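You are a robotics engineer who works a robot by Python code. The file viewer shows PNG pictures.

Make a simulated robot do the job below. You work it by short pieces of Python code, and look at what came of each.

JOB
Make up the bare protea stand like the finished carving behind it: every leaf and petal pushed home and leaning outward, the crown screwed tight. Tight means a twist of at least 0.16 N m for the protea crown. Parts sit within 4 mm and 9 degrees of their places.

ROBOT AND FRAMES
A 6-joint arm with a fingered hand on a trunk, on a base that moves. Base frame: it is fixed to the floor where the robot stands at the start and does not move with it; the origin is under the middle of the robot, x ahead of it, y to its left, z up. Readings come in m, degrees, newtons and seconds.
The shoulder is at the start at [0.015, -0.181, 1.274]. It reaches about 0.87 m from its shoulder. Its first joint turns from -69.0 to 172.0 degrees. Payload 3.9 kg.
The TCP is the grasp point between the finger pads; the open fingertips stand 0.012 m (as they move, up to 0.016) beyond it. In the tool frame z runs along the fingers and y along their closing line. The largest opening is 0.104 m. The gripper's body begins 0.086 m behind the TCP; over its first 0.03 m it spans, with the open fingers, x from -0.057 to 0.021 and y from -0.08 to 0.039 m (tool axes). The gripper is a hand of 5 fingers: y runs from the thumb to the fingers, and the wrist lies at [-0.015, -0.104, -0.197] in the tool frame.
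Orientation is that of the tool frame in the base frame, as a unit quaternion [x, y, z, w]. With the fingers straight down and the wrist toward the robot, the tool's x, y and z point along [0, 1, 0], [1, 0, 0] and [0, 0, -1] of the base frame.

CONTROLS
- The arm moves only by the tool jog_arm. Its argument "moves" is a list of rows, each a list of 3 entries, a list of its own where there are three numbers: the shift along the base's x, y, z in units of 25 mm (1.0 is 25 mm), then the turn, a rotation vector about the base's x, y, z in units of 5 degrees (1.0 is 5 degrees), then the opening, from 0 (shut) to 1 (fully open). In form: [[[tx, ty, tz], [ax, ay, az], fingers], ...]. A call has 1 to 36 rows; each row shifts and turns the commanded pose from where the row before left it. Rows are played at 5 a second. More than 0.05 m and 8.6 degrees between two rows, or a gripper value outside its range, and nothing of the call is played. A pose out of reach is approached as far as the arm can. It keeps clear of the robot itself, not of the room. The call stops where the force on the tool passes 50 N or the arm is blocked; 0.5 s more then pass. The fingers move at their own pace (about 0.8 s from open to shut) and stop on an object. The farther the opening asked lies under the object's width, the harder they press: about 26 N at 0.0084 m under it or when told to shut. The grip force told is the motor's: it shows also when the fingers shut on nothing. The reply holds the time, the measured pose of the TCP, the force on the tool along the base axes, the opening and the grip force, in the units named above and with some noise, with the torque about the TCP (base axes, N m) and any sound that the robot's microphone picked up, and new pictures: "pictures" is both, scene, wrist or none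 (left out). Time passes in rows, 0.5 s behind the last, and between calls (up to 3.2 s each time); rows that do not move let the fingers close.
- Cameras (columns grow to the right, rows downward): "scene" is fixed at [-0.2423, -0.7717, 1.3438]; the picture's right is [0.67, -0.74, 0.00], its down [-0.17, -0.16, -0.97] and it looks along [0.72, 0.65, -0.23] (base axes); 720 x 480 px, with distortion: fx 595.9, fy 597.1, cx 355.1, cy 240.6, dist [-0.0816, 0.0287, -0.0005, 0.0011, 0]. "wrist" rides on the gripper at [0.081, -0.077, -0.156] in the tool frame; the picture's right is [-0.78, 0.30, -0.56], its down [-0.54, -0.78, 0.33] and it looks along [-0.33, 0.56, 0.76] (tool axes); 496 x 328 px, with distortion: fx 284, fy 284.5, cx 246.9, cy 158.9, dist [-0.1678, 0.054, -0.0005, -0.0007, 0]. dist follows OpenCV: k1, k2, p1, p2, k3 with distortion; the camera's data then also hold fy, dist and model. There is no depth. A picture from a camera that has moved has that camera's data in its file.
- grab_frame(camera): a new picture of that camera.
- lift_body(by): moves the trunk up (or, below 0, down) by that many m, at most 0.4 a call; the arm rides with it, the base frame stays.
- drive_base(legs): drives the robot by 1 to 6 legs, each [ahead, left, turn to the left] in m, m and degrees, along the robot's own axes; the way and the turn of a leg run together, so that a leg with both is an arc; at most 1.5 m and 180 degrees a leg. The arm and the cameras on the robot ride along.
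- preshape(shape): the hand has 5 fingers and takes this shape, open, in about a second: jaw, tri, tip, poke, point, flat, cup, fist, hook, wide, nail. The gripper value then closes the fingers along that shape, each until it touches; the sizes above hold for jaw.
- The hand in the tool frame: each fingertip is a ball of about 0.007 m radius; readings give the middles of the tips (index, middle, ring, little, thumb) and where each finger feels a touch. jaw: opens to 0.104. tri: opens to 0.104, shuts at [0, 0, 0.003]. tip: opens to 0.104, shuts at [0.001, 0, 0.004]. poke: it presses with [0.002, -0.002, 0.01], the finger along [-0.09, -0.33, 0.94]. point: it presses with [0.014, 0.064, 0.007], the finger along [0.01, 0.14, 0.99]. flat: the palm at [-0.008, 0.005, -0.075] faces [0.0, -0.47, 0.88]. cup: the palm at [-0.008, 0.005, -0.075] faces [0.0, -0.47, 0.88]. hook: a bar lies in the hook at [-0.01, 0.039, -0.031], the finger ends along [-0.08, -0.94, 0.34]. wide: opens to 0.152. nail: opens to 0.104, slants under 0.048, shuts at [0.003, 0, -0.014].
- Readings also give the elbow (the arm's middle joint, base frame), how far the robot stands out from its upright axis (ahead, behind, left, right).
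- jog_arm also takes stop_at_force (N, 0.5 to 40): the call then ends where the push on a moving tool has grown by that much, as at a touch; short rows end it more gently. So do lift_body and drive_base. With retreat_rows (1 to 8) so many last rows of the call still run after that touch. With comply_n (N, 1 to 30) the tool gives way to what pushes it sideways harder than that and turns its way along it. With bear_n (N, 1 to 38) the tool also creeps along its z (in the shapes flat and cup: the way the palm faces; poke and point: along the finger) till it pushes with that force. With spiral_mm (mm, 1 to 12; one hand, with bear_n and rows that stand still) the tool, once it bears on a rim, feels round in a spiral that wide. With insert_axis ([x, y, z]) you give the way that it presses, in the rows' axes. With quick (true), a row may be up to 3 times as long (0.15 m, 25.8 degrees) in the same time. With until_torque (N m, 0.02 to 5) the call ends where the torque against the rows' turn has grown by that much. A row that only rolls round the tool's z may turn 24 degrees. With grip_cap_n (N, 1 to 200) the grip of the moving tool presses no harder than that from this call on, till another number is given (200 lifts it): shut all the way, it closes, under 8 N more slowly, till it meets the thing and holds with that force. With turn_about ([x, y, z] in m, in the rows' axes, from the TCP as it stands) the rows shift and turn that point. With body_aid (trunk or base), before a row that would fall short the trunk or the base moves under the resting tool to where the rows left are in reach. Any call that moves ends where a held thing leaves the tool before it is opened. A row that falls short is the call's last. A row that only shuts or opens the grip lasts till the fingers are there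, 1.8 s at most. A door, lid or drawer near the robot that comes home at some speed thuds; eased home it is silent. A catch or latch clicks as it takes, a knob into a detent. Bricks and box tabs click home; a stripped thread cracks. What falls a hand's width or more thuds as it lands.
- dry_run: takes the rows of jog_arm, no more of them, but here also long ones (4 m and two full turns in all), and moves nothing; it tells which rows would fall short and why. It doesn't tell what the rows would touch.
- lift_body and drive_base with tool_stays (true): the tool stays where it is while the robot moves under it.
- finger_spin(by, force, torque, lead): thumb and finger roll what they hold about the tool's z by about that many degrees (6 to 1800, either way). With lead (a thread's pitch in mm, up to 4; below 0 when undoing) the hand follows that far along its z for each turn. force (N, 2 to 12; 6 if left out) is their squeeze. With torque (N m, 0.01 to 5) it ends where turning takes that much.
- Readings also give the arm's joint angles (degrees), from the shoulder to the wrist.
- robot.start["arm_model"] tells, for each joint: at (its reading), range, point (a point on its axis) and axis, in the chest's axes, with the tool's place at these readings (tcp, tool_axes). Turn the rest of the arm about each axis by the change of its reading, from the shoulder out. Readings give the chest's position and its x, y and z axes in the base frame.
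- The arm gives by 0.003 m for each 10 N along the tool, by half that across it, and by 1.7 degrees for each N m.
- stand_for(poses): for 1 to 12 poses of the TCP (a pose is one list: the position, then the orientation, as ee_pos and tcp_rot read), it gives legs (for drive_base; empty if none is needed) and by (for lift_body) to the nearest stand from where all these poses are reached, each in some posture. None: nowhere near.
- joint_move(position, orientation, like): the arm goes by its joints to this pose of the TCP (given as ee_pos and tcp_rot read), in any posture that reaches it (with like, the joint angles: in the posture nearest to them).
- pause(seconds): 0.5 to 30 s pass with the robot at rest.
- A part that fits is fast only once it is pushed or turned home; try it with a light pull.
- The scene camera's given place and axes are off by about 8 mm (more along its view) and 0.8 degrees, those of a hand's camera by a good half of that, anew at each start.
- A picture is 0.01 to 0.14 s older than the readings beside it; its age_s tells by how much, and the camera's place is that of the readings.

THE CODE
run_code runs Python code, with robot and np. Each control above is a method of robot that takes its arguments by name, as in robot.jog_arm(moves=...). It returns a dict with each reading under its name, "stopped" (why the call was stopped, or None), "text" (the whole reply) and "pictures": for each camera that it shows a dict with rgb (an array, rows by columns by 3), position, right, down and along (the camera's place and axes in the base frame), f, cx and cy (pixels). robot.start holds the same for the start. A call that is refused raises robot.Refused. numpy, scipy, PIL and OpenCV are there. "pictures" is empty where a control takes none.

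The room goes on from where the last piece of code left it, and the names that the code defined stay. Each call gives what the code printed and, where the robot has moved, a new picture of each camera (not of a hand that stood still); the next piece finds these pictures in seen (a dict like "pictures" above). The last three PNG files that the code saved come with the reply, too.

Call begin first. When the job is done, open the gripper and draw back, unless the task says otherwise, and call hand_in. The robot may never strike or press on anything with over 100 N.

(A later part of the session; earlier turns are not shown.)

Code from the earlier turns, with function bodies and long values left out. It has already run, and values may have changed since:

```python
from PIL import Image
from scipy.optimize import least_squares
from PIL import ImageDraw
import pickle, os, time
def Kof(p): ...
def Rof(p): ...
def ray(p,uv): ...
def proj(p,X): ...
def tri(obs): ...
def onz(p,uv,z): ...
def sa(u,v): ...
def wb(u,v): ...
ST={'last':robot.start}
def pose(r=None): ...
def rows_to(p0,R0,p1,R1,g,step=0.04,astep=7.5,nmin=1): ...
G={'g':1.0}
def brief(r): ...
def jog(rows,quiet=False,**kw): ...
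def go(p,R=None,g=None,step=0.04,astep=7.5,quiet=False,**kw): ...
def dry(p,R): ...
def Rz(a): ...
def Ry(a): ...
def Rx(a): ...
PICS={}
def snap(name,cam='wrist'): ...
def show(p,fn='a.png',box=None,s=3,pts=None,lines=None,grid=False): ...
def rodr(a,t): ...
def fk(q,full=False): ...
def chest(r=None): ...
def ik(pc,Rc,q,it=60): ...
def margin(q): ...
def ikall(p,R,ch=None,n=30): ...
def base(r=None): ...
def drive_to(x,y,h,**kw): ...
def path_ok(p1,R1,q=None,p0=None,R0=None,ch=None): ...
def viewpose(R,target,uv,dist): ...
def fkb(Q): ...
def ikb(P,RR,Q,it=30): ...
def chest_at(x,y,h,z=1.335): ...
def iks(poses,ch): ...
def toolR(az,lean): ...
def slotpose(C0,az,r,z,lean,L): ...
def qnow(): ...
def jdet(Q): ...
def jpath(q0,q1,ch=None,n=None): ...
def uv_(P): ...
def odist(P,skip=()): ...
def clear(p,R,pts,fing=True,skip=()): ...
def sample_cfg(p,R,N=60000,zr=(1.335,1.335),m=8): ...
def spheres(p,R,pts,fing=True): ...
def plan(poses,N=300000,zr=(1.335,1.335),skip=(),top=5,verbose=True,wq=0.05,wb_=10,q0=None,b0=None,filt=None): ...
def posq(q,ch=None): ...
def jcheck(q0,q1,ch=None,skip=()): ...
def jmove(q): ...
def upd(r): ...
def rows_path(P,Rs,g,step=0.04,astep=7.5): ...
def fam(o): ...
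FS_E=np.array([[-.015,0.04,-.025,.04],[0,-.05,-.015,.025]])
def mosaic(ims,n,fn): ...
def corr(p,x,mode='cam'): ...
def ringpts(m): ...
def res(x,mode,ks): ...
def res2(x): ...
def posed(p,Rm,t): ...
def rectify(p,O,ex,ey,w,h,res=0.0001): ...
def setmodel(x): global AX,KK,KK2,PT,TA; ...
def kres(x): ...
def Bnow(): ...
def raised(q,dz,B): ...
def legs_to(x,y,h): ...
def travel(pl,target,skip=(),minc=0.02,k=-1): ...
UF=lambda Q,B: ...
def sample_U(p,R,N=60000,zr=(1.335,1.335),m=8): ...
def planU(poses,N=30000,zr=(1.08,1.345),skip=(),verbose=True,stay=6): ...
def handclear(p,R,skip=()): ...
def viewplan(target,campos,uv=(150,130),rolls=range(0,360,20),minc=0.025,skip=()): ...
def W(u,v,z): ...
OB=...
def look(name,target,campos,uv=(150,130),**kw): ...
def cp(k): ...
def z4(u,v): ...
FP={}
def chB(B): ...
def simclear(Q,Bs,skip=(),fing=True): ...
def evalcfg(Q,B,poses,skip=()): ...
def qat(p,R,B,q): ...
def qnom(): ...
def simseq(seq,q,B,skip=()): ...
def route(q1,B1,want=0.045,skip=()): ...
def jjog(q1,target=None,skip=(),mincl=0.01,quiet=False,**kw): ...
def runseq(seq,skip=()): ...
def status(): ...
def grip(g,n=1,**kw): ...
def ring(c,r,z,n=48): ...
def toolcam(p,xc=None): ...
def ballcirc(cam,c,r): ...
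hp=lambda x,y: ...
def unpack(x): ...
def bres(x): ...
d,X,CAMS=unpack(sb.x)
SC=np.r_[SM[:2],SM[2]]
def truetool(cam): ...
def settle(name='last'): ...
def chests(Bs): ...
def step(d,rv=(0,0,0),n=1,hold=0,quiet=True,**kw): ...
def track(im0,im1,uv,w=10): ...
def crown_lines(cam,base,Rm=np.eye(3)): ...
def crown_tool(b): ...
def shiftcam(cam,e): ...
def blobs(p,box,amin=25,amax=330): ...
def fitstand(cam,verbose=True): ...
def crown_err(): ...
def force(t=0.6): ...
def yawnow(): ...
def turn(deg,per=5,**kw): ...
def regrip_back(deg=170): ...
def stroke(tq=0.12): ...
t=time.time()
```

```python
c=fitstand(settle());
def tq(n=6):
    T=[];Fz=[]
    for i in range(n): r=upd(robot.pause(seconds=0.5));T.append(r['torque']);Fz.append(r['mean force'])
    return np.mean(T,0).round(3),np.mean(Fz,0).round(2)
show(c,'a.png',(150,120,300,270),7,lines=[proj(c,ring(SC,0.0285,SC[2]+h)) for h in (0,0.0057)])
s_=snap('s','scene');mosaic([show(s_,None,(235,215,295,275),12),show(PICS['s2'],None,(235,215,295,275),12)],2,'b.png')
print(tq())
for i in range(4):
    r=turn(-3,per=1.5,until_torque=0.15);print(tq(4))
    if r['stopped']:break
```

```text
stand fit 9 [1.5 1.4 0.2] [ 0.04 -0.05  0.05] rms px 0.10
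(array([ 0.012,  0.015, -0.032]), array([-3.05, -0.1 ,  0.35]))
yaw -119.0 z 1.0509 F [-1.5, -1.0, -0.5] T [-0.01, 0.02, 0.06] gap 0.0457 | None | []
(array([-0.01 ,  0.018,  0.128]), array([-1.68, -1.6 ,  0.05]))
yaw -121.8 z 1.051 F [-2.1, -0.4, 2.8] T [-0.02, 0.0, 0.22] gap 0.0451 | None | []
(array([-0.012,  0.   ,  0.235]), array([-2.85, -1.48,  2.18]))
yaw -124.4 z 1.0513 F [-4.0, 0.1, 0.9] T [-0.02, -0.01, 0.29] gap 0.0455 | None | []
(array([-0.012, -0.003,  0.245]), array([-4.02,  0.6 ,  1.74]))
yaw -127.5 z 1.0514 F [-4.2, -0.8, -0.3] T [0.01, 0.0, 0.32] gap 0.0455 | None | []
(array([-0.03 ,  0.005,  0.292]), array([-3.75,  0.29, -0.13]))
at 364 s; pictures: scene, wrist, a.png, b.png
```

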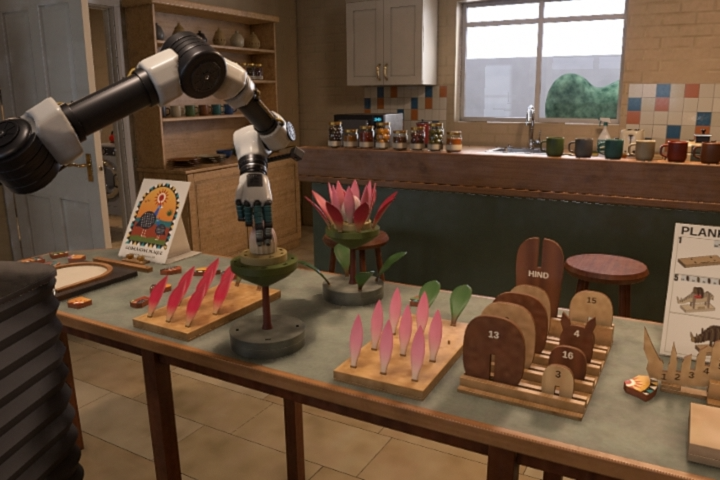

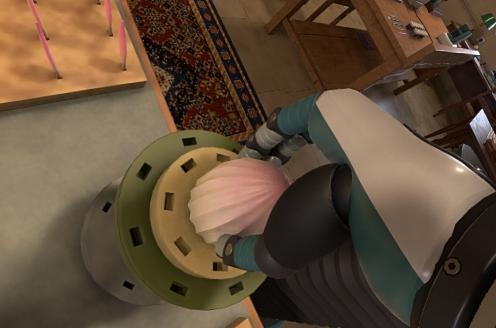

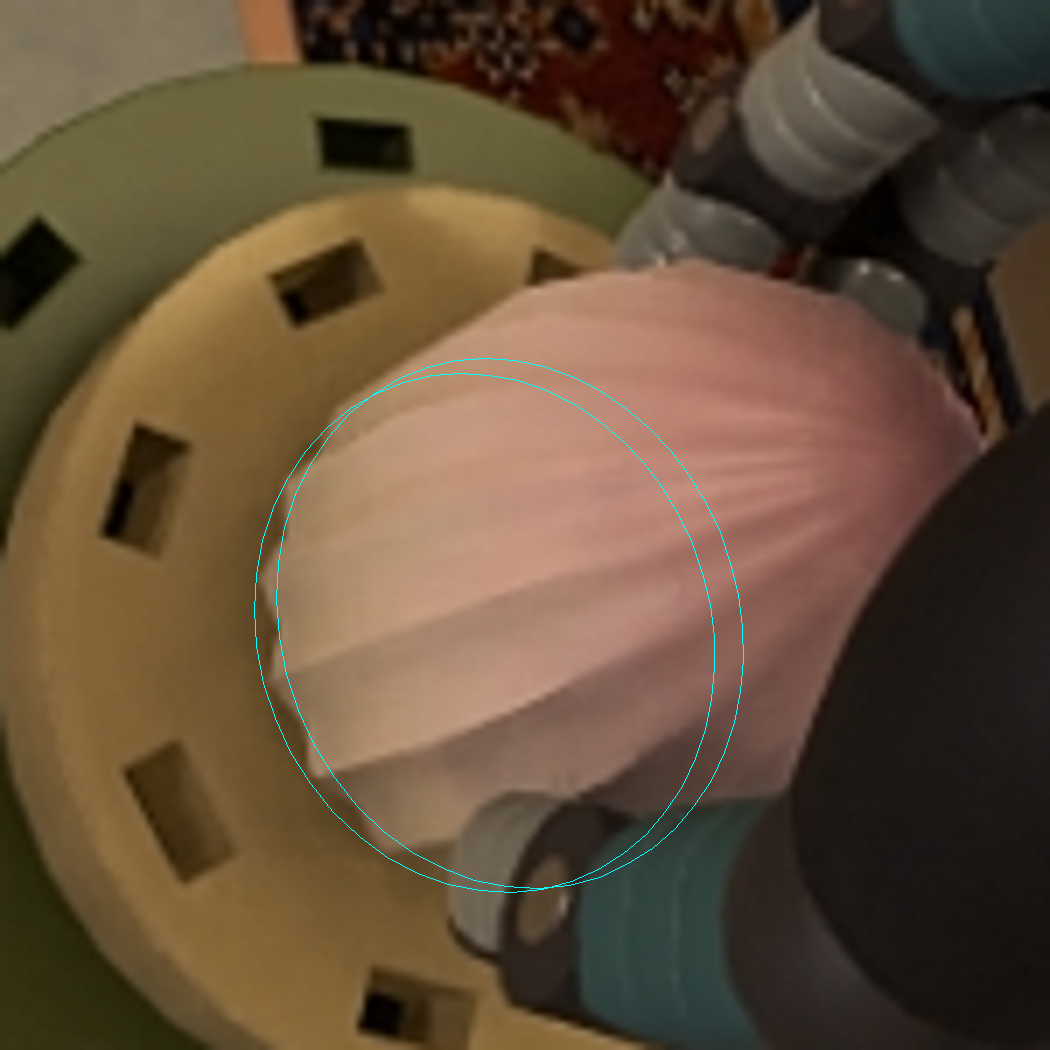

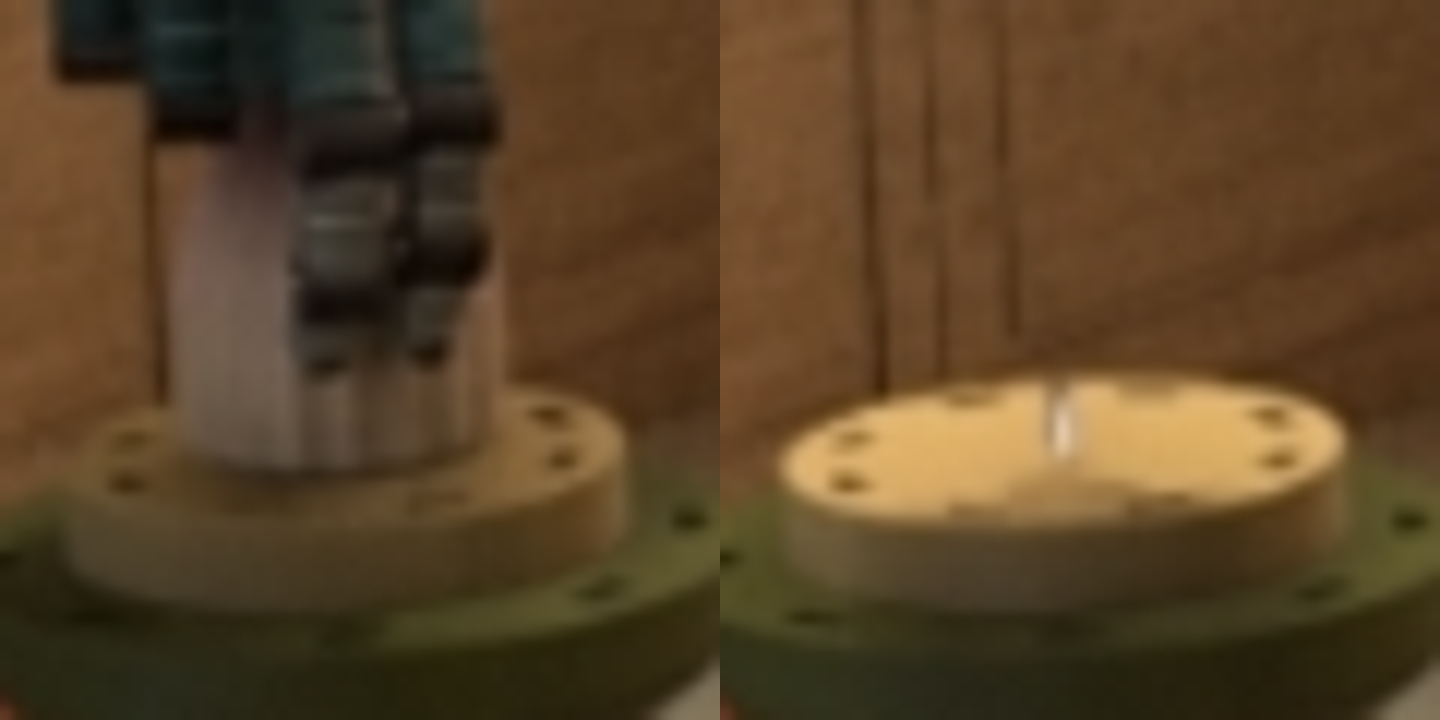

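```python
r=grip(0.72,3);brief(r)
r=step([0,0,0.085],n=5,stop_at_force=4);brief(r)
c=fitstand(settle('c6'));s_=snap('s3','scene')
acc=np.mean([snap('t','scene')['rgb'].astype(float) for i in range(6)],0).astype(np.uint8);s_['rgb']=acc
mosaic([show(s_,None,(235,210,295,275),12),show(s_,None,(320,172,380,237),12)],2,'b.png')
show(c,'a.png',(100,120,250,270),7,lines=[proj(c,ring(SC,0.0285,SC[2]+h)) for h in (0,0.0057)],pts=proj(c,[SC+[0,0,h] for h in (0.068,0.073)]))
```

```text
t366 p [0.552  0.2281 1.0507] F [0.2, -0.9, -0.1] T [-0.05, -0.02, 0.0] gap 0.0749 gf 0.0 J [-44.8, 136.3, 0.0, 72.7, -53.2, 89.9, -26.4] 
t370 p [0.553  0.2275 1.1365] F [1.1, 0.4, 0.5] T [0.0, 0.02, -0.01] gap 0.0749 gf 0.0 J [-35.0, 137.3, 0.0, 71.2, -54.6, 100.5, -29.5] 
stand fit 10 [ 2.8  1.3 -1.2] [ 0.04 -0.09  0.02] rms px 0.10
at 370 s; pictures: scene, wrist, b.png, a.png
```

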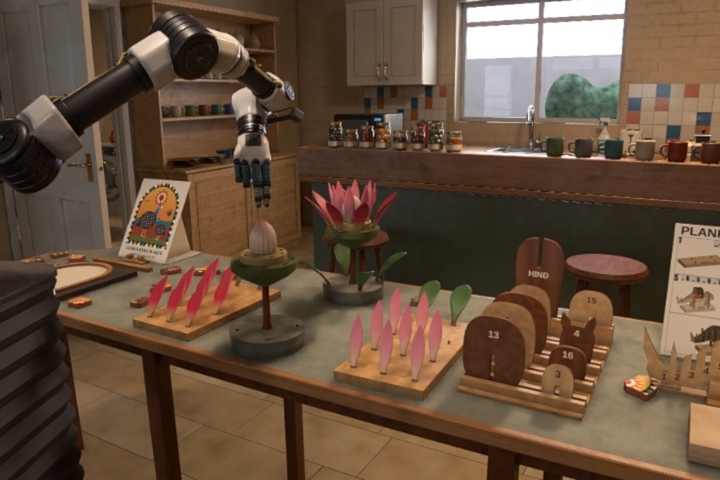

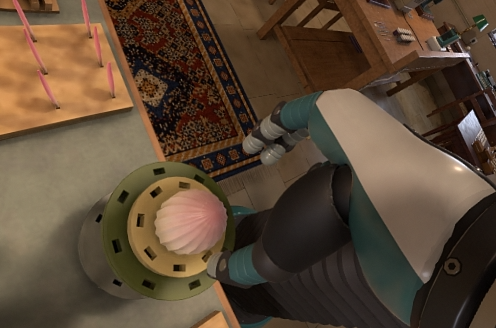

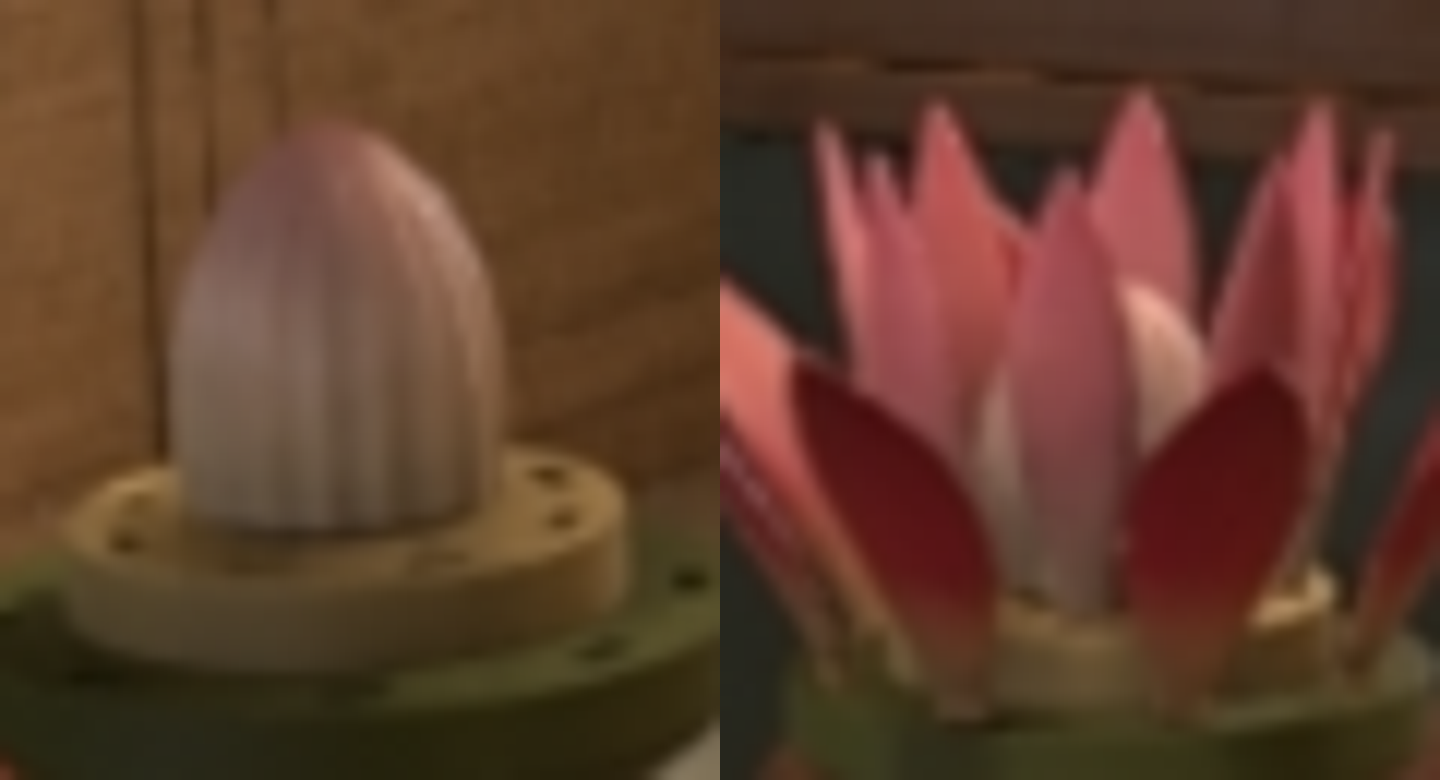

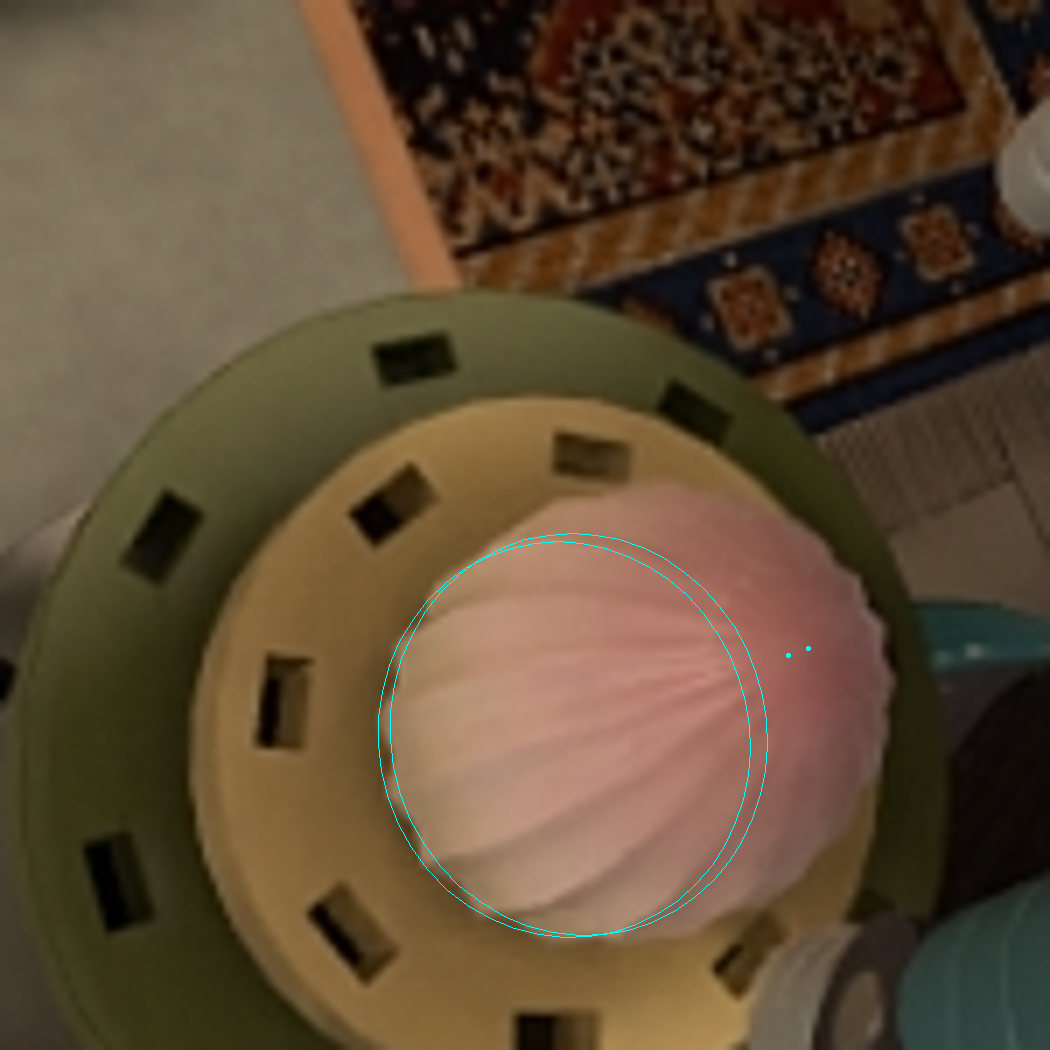

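```python
FS=FS_E;OB['crown']=('c',0,0,0.03,1.092)
MC=np.array([0.93,0.305,1.06])
look('m1',MC,MC+[-0.17,-0.13,0.20],uv=(150,150))
look('m2',MC,MC+[-0.22,0.12,0.17],uv=(150,150))
for k,f in (('m1','a.png'),('m2','b.png')):
    if k in PICS: show(PICS[k],f,(20,20,300,300),5,grid=20)
```

```text
sc42 [-46. 127.   0.  45.   6.  37.  68.] [ 0.05  0.1  56.96  1.27] [0.9168 0.258  1.1871] [ 0.6431 -0.0139 -0.7656]
route clearance 0.050 [('lift', 1.27), ('xy', [0.05, 0.1]), ('turn', 56.96), ('lift', 1.27)]
  left over [-0.0018 -0.0051  0.0035] 0.5
t384 p [0.9169 0.2584 1.189 ] F [-0.2, 0.8, 0.6] T [0.0, 0.01, 0.02] gap 0.0749 gf 0.1 J [-47.5, 125.4, 0.0, 44.5, 7.1, 37.5, 66.7] 
  sc44 [ -43.  125.    0.   56. -102.   56. -155.] [ 0.04  0.16 74.14  1.34] [0.8631 0.3175 1.1876] [ 0.3612 -0.6812 -0.6368]
route clearance 0.049 [('lift', 1.34), ('xy', [0.04, 0.16]), ('turn', 74.14), ('lift', 1.34)]
  left over [ 0.0023  0.0105 -0.0017] 0.3
t406 p [0.8625 0.3194 1.1867] F [0.3, -0.4, 0.9] T [-0.02, 0.02, 0.03] gap 0.0749 gf 0.0 J [-34.0, 120.7, 0.0, 62.6, -109.4, 59.6, -153.9]
at 406 s; pictures: scene, wrist, a.png, b.png
```

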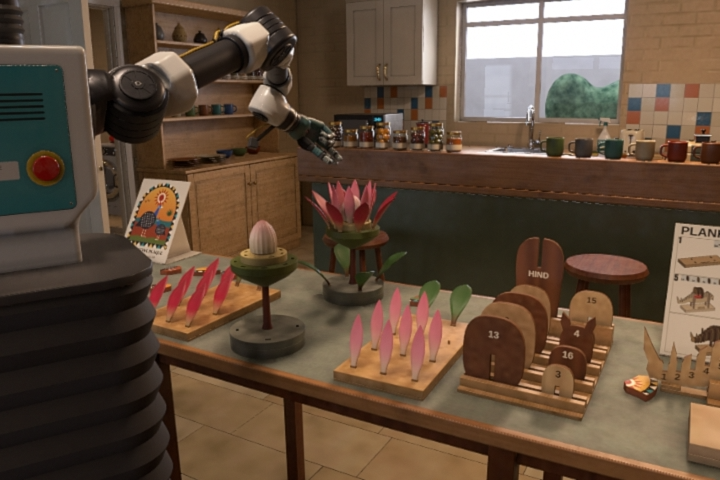

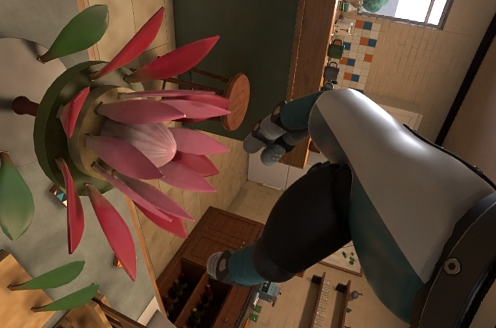

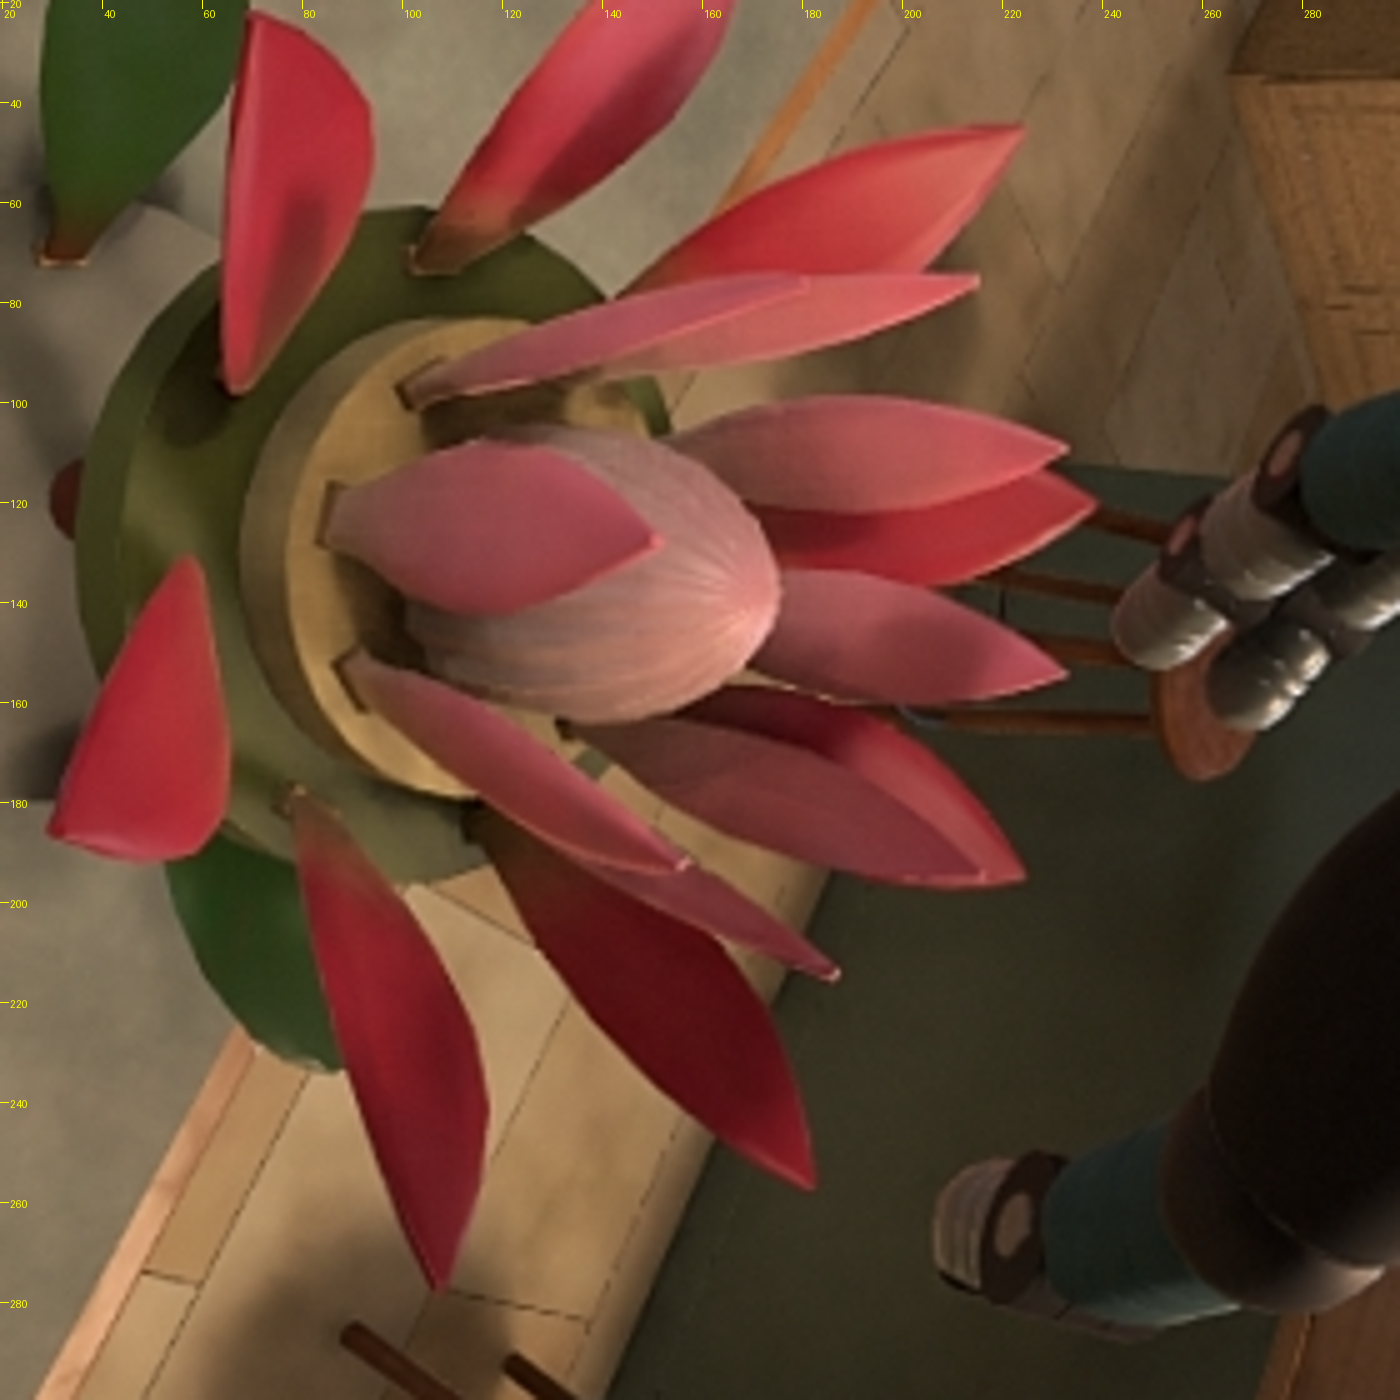

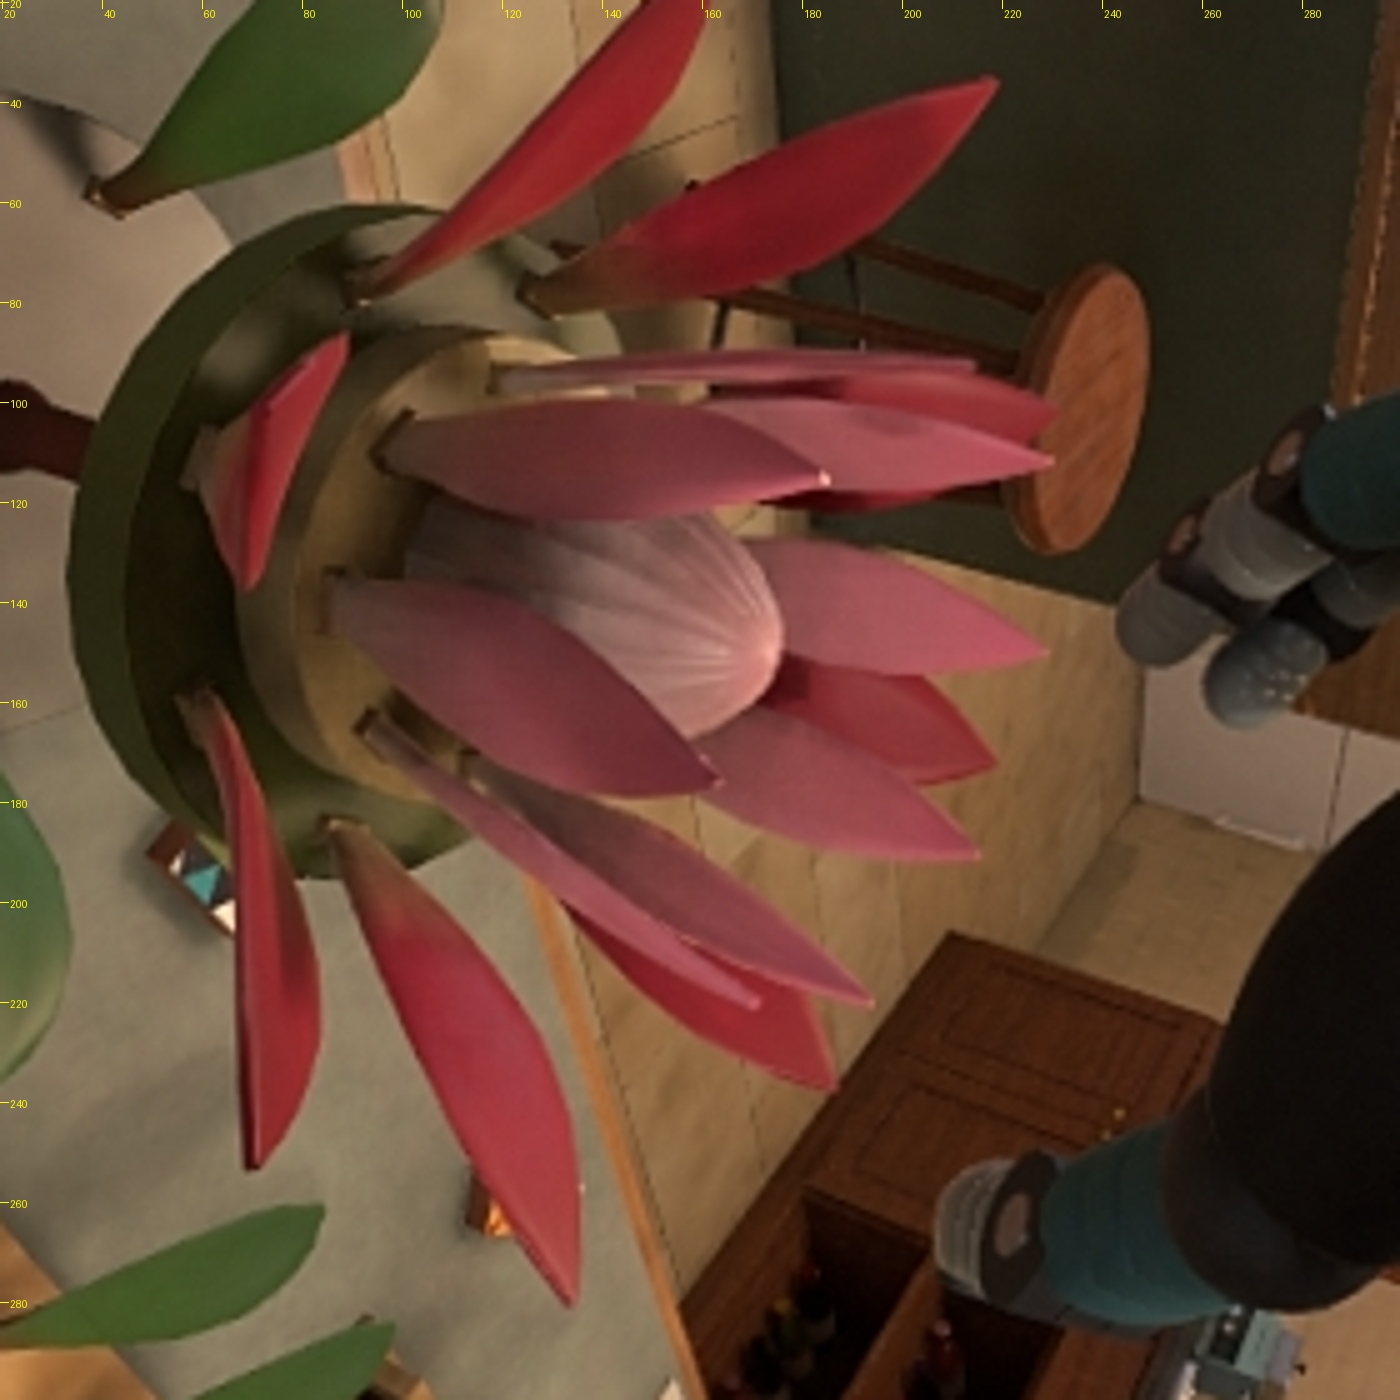

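```python
z5=lambda u,v:np.array([20+(u+.5)/5-.5,20+(v+.5)/5-.5])
apex,e=tri([(cp('m1'),z5(748,607)),(cp('m2'),z5(768,655))]);print('model apex',apex,e)
T1={'m1':[(806,283),(978,281),(1068,449),(1068,675),(986,877),(836,974),(685,863),(657,541)],'m2':[(975,365),(1052,461),(1047,652),(980,855),(874,1003),(758,1003),(718,779),(826,479)]}
T2={'m1':[(1023,129),(1098,506),(1025,877),(813,1188),(441,1290),(52,832),(253,14)],'m2':[(997,80),(1062,413),(997,764),(835,1087),(571,1306),(252,1166),(345,338)]}
def mres(x):
    o=[]
    for T,r_,z_,ph in ((T1,x[2],x[3],x[6]),(T2,x[4],x[5],x[6]+22.5)):
        a=np.radians(ph+45*np.arange(8));X=np.c_[x[0]+r_*np.cos(a),x[1]+r_*np.sin(a),np.full(8,z_)]
        for k in T:
            U=proj(cp(k),X);b=np.array([z5(*t) for t in T[k]]);D=b[:,None]-U[None];o.append(D[np.arange(len(b)),np.linalg.norm(D,axis=2).argmin(1)].ravel())
    return np.concatenate(o)
sm=min([least_squares(mres,[apex[0],apex[1],0.067,1.118,0.132,1.086,ph],x_scale=[.001]*6+[1]) for ph in (0,15,30)],key=lambda s:s.cost);print(sm.x,sm.fun.std())
MM=sm.x;ims=[]
for k in('m1','m2'):
    c=cp(k);ims.append(show(c,None,(60,80,200,200),6,lines=[proj(c,ring(MM,0.050,1.0163))]+[proj(c,ring(MM,0.0275,1.0163+h)) for h in (0,0.005)],pts=proj(c,[[MM[0],MM[1],1.0163+h] for h in (0.068,0.073)])))
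mosaic(ims,2,'a.png');print(uv_(MM[:3]))
```

```text
model apex [0.9246 0.306  1.0877] [array([0.7, 0.3]), array([-0.7,  0.2])]
[ 0.9241  0.3071  0.0628  1.1224  0.1291  1.0941 34.2744] 2.4237018185508696
(np.float64(0.38214767625288615), np.float64(-0.013757327444144743))
at 406 s; pictures: a.png
```

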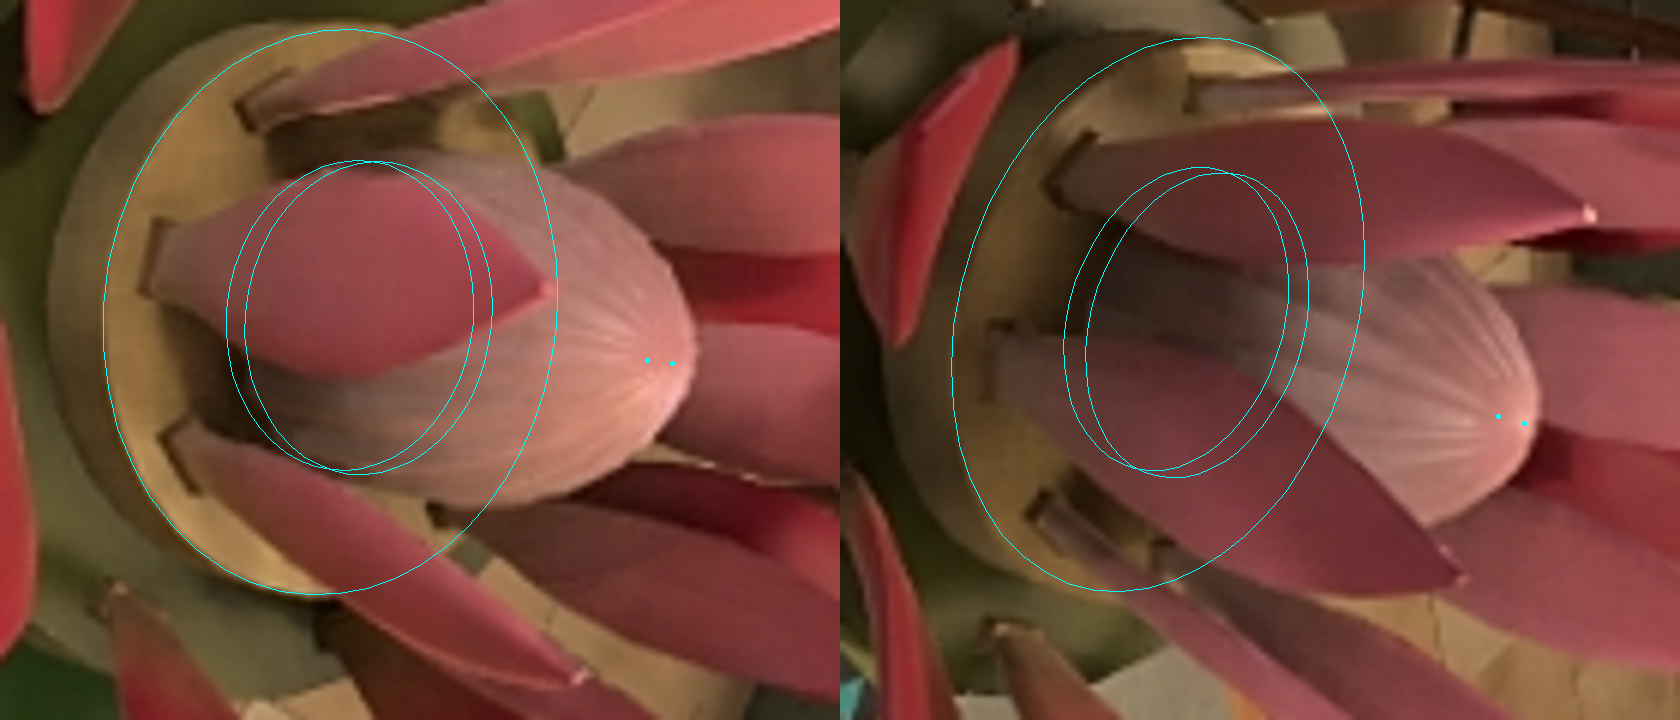

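```python
OB['model']=('c',0.382,-0.014,0.14,1.125)
OB['modelleaves']=('c',0.382,-0.014,0.165,0.92)
# rack frames
def fitgrid(items):
    def f(x):
        R=Rz(x[2]).as_matrix()[:2,:2];return np.concatenate([x[:2]+R@np.array([i*x[3],-j*x[4]])-FP[n][:2] for n,i,j in items])
    s=least_squares(f,[0.5,0,14,0.094,0.065]);print(s.x,np.abs(s.fun).max());return s.x
gp=fitgrid([('slot10',1,0),('slot11',1,1),('slot12',1,2),('slot20',2,0),('slot21',2,1)])
gt=fitgrid([('tip10',1,0),('tip11',1,1),('tip12',1,2),('tip20',2,0),('tip21',2,1),('tip02',0,2)])
gr=fitgrid([('rt10',1,0),('rt11',1,1),('rt12',1,2),('rt20',2,0),('rt21',2,1),('rt00',0,0),('rt02',0,2)])
gs=fitgrid([('rs10 nearedge',1,0),('rs12 nearedge',1,2),('rs20 nearedge',2,0),('rs21 nearedge',2,1)])
AZP,AZR=14.6,12.3
def pslot(i,j): return np.r_[gp[:2]+Rz(AZP).apply([i*0.0937,-j*0.0652,0])[:2],0.827]
def rslot(i,j): return np.r_[gs[:2]+Rz(AZR).apply([0.0032+i*0.0940,-j*0.0654,0])[:2],0.8265]
ims=[]
for cam,P,az,lean in [(CAMS['w0'],pslot(1,1),AZP,14),(CAMS['p3'],pslot(2,1),AZP,14),(cp('c2'),pslot(2,1),AZP,14),(CAMS['r1'],rslot(1,1),AZR,38.4),(CAMS['r2'],rslot(2,0),AZR,38.4),(CAMS['r1'],rslot(0,2),AZR,38.4),(CAMS['p3'],FP['slotL1'],AZP,50),(CAMS['p2'],FP['slotL0'],AZP,50)]:
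    M=toolR(az,lean).as_matrix();im=Image.fromarray(rectify(cam,P-0.055*M[:,2],-M[:,0],-M[:,2],0.05,0.14,0.000125));D=ImageDraw.Draw(im)
    for s in range(0,125,10):
        y=(0.125-s/1000)/0.000125;D.line([(0,y),(400,y)],fill=(0,255,255) if s%50==0 else (0,110,110));D.text((2,y),str(s))
    for x in (-20,-10,0,10,20): D.line([(200+8*x,0),(200+8*x,1120)],fill=(0,110,110))
    ims.append(im)
mosaic(ims[:4],4,'a.png');mosaic(ims[4:],4,'b.png')
```

```text
[ 0.5567 -0.032  14.5543  0.0937  0.065 ] 0.00021349490075550648
[ 0.581  -0.0261 14.7118  0.0941  0.0654] 0.0004499939759531335
[ 0.4973  0.5543 12.4007  0.0939  0.0656] 0.0001858192937153058
[ 0.4264  0.5381 12.5219  0.0939  0.0653] 0.00020419645104452488
at 406 s; pictures: a.png, b.png
```

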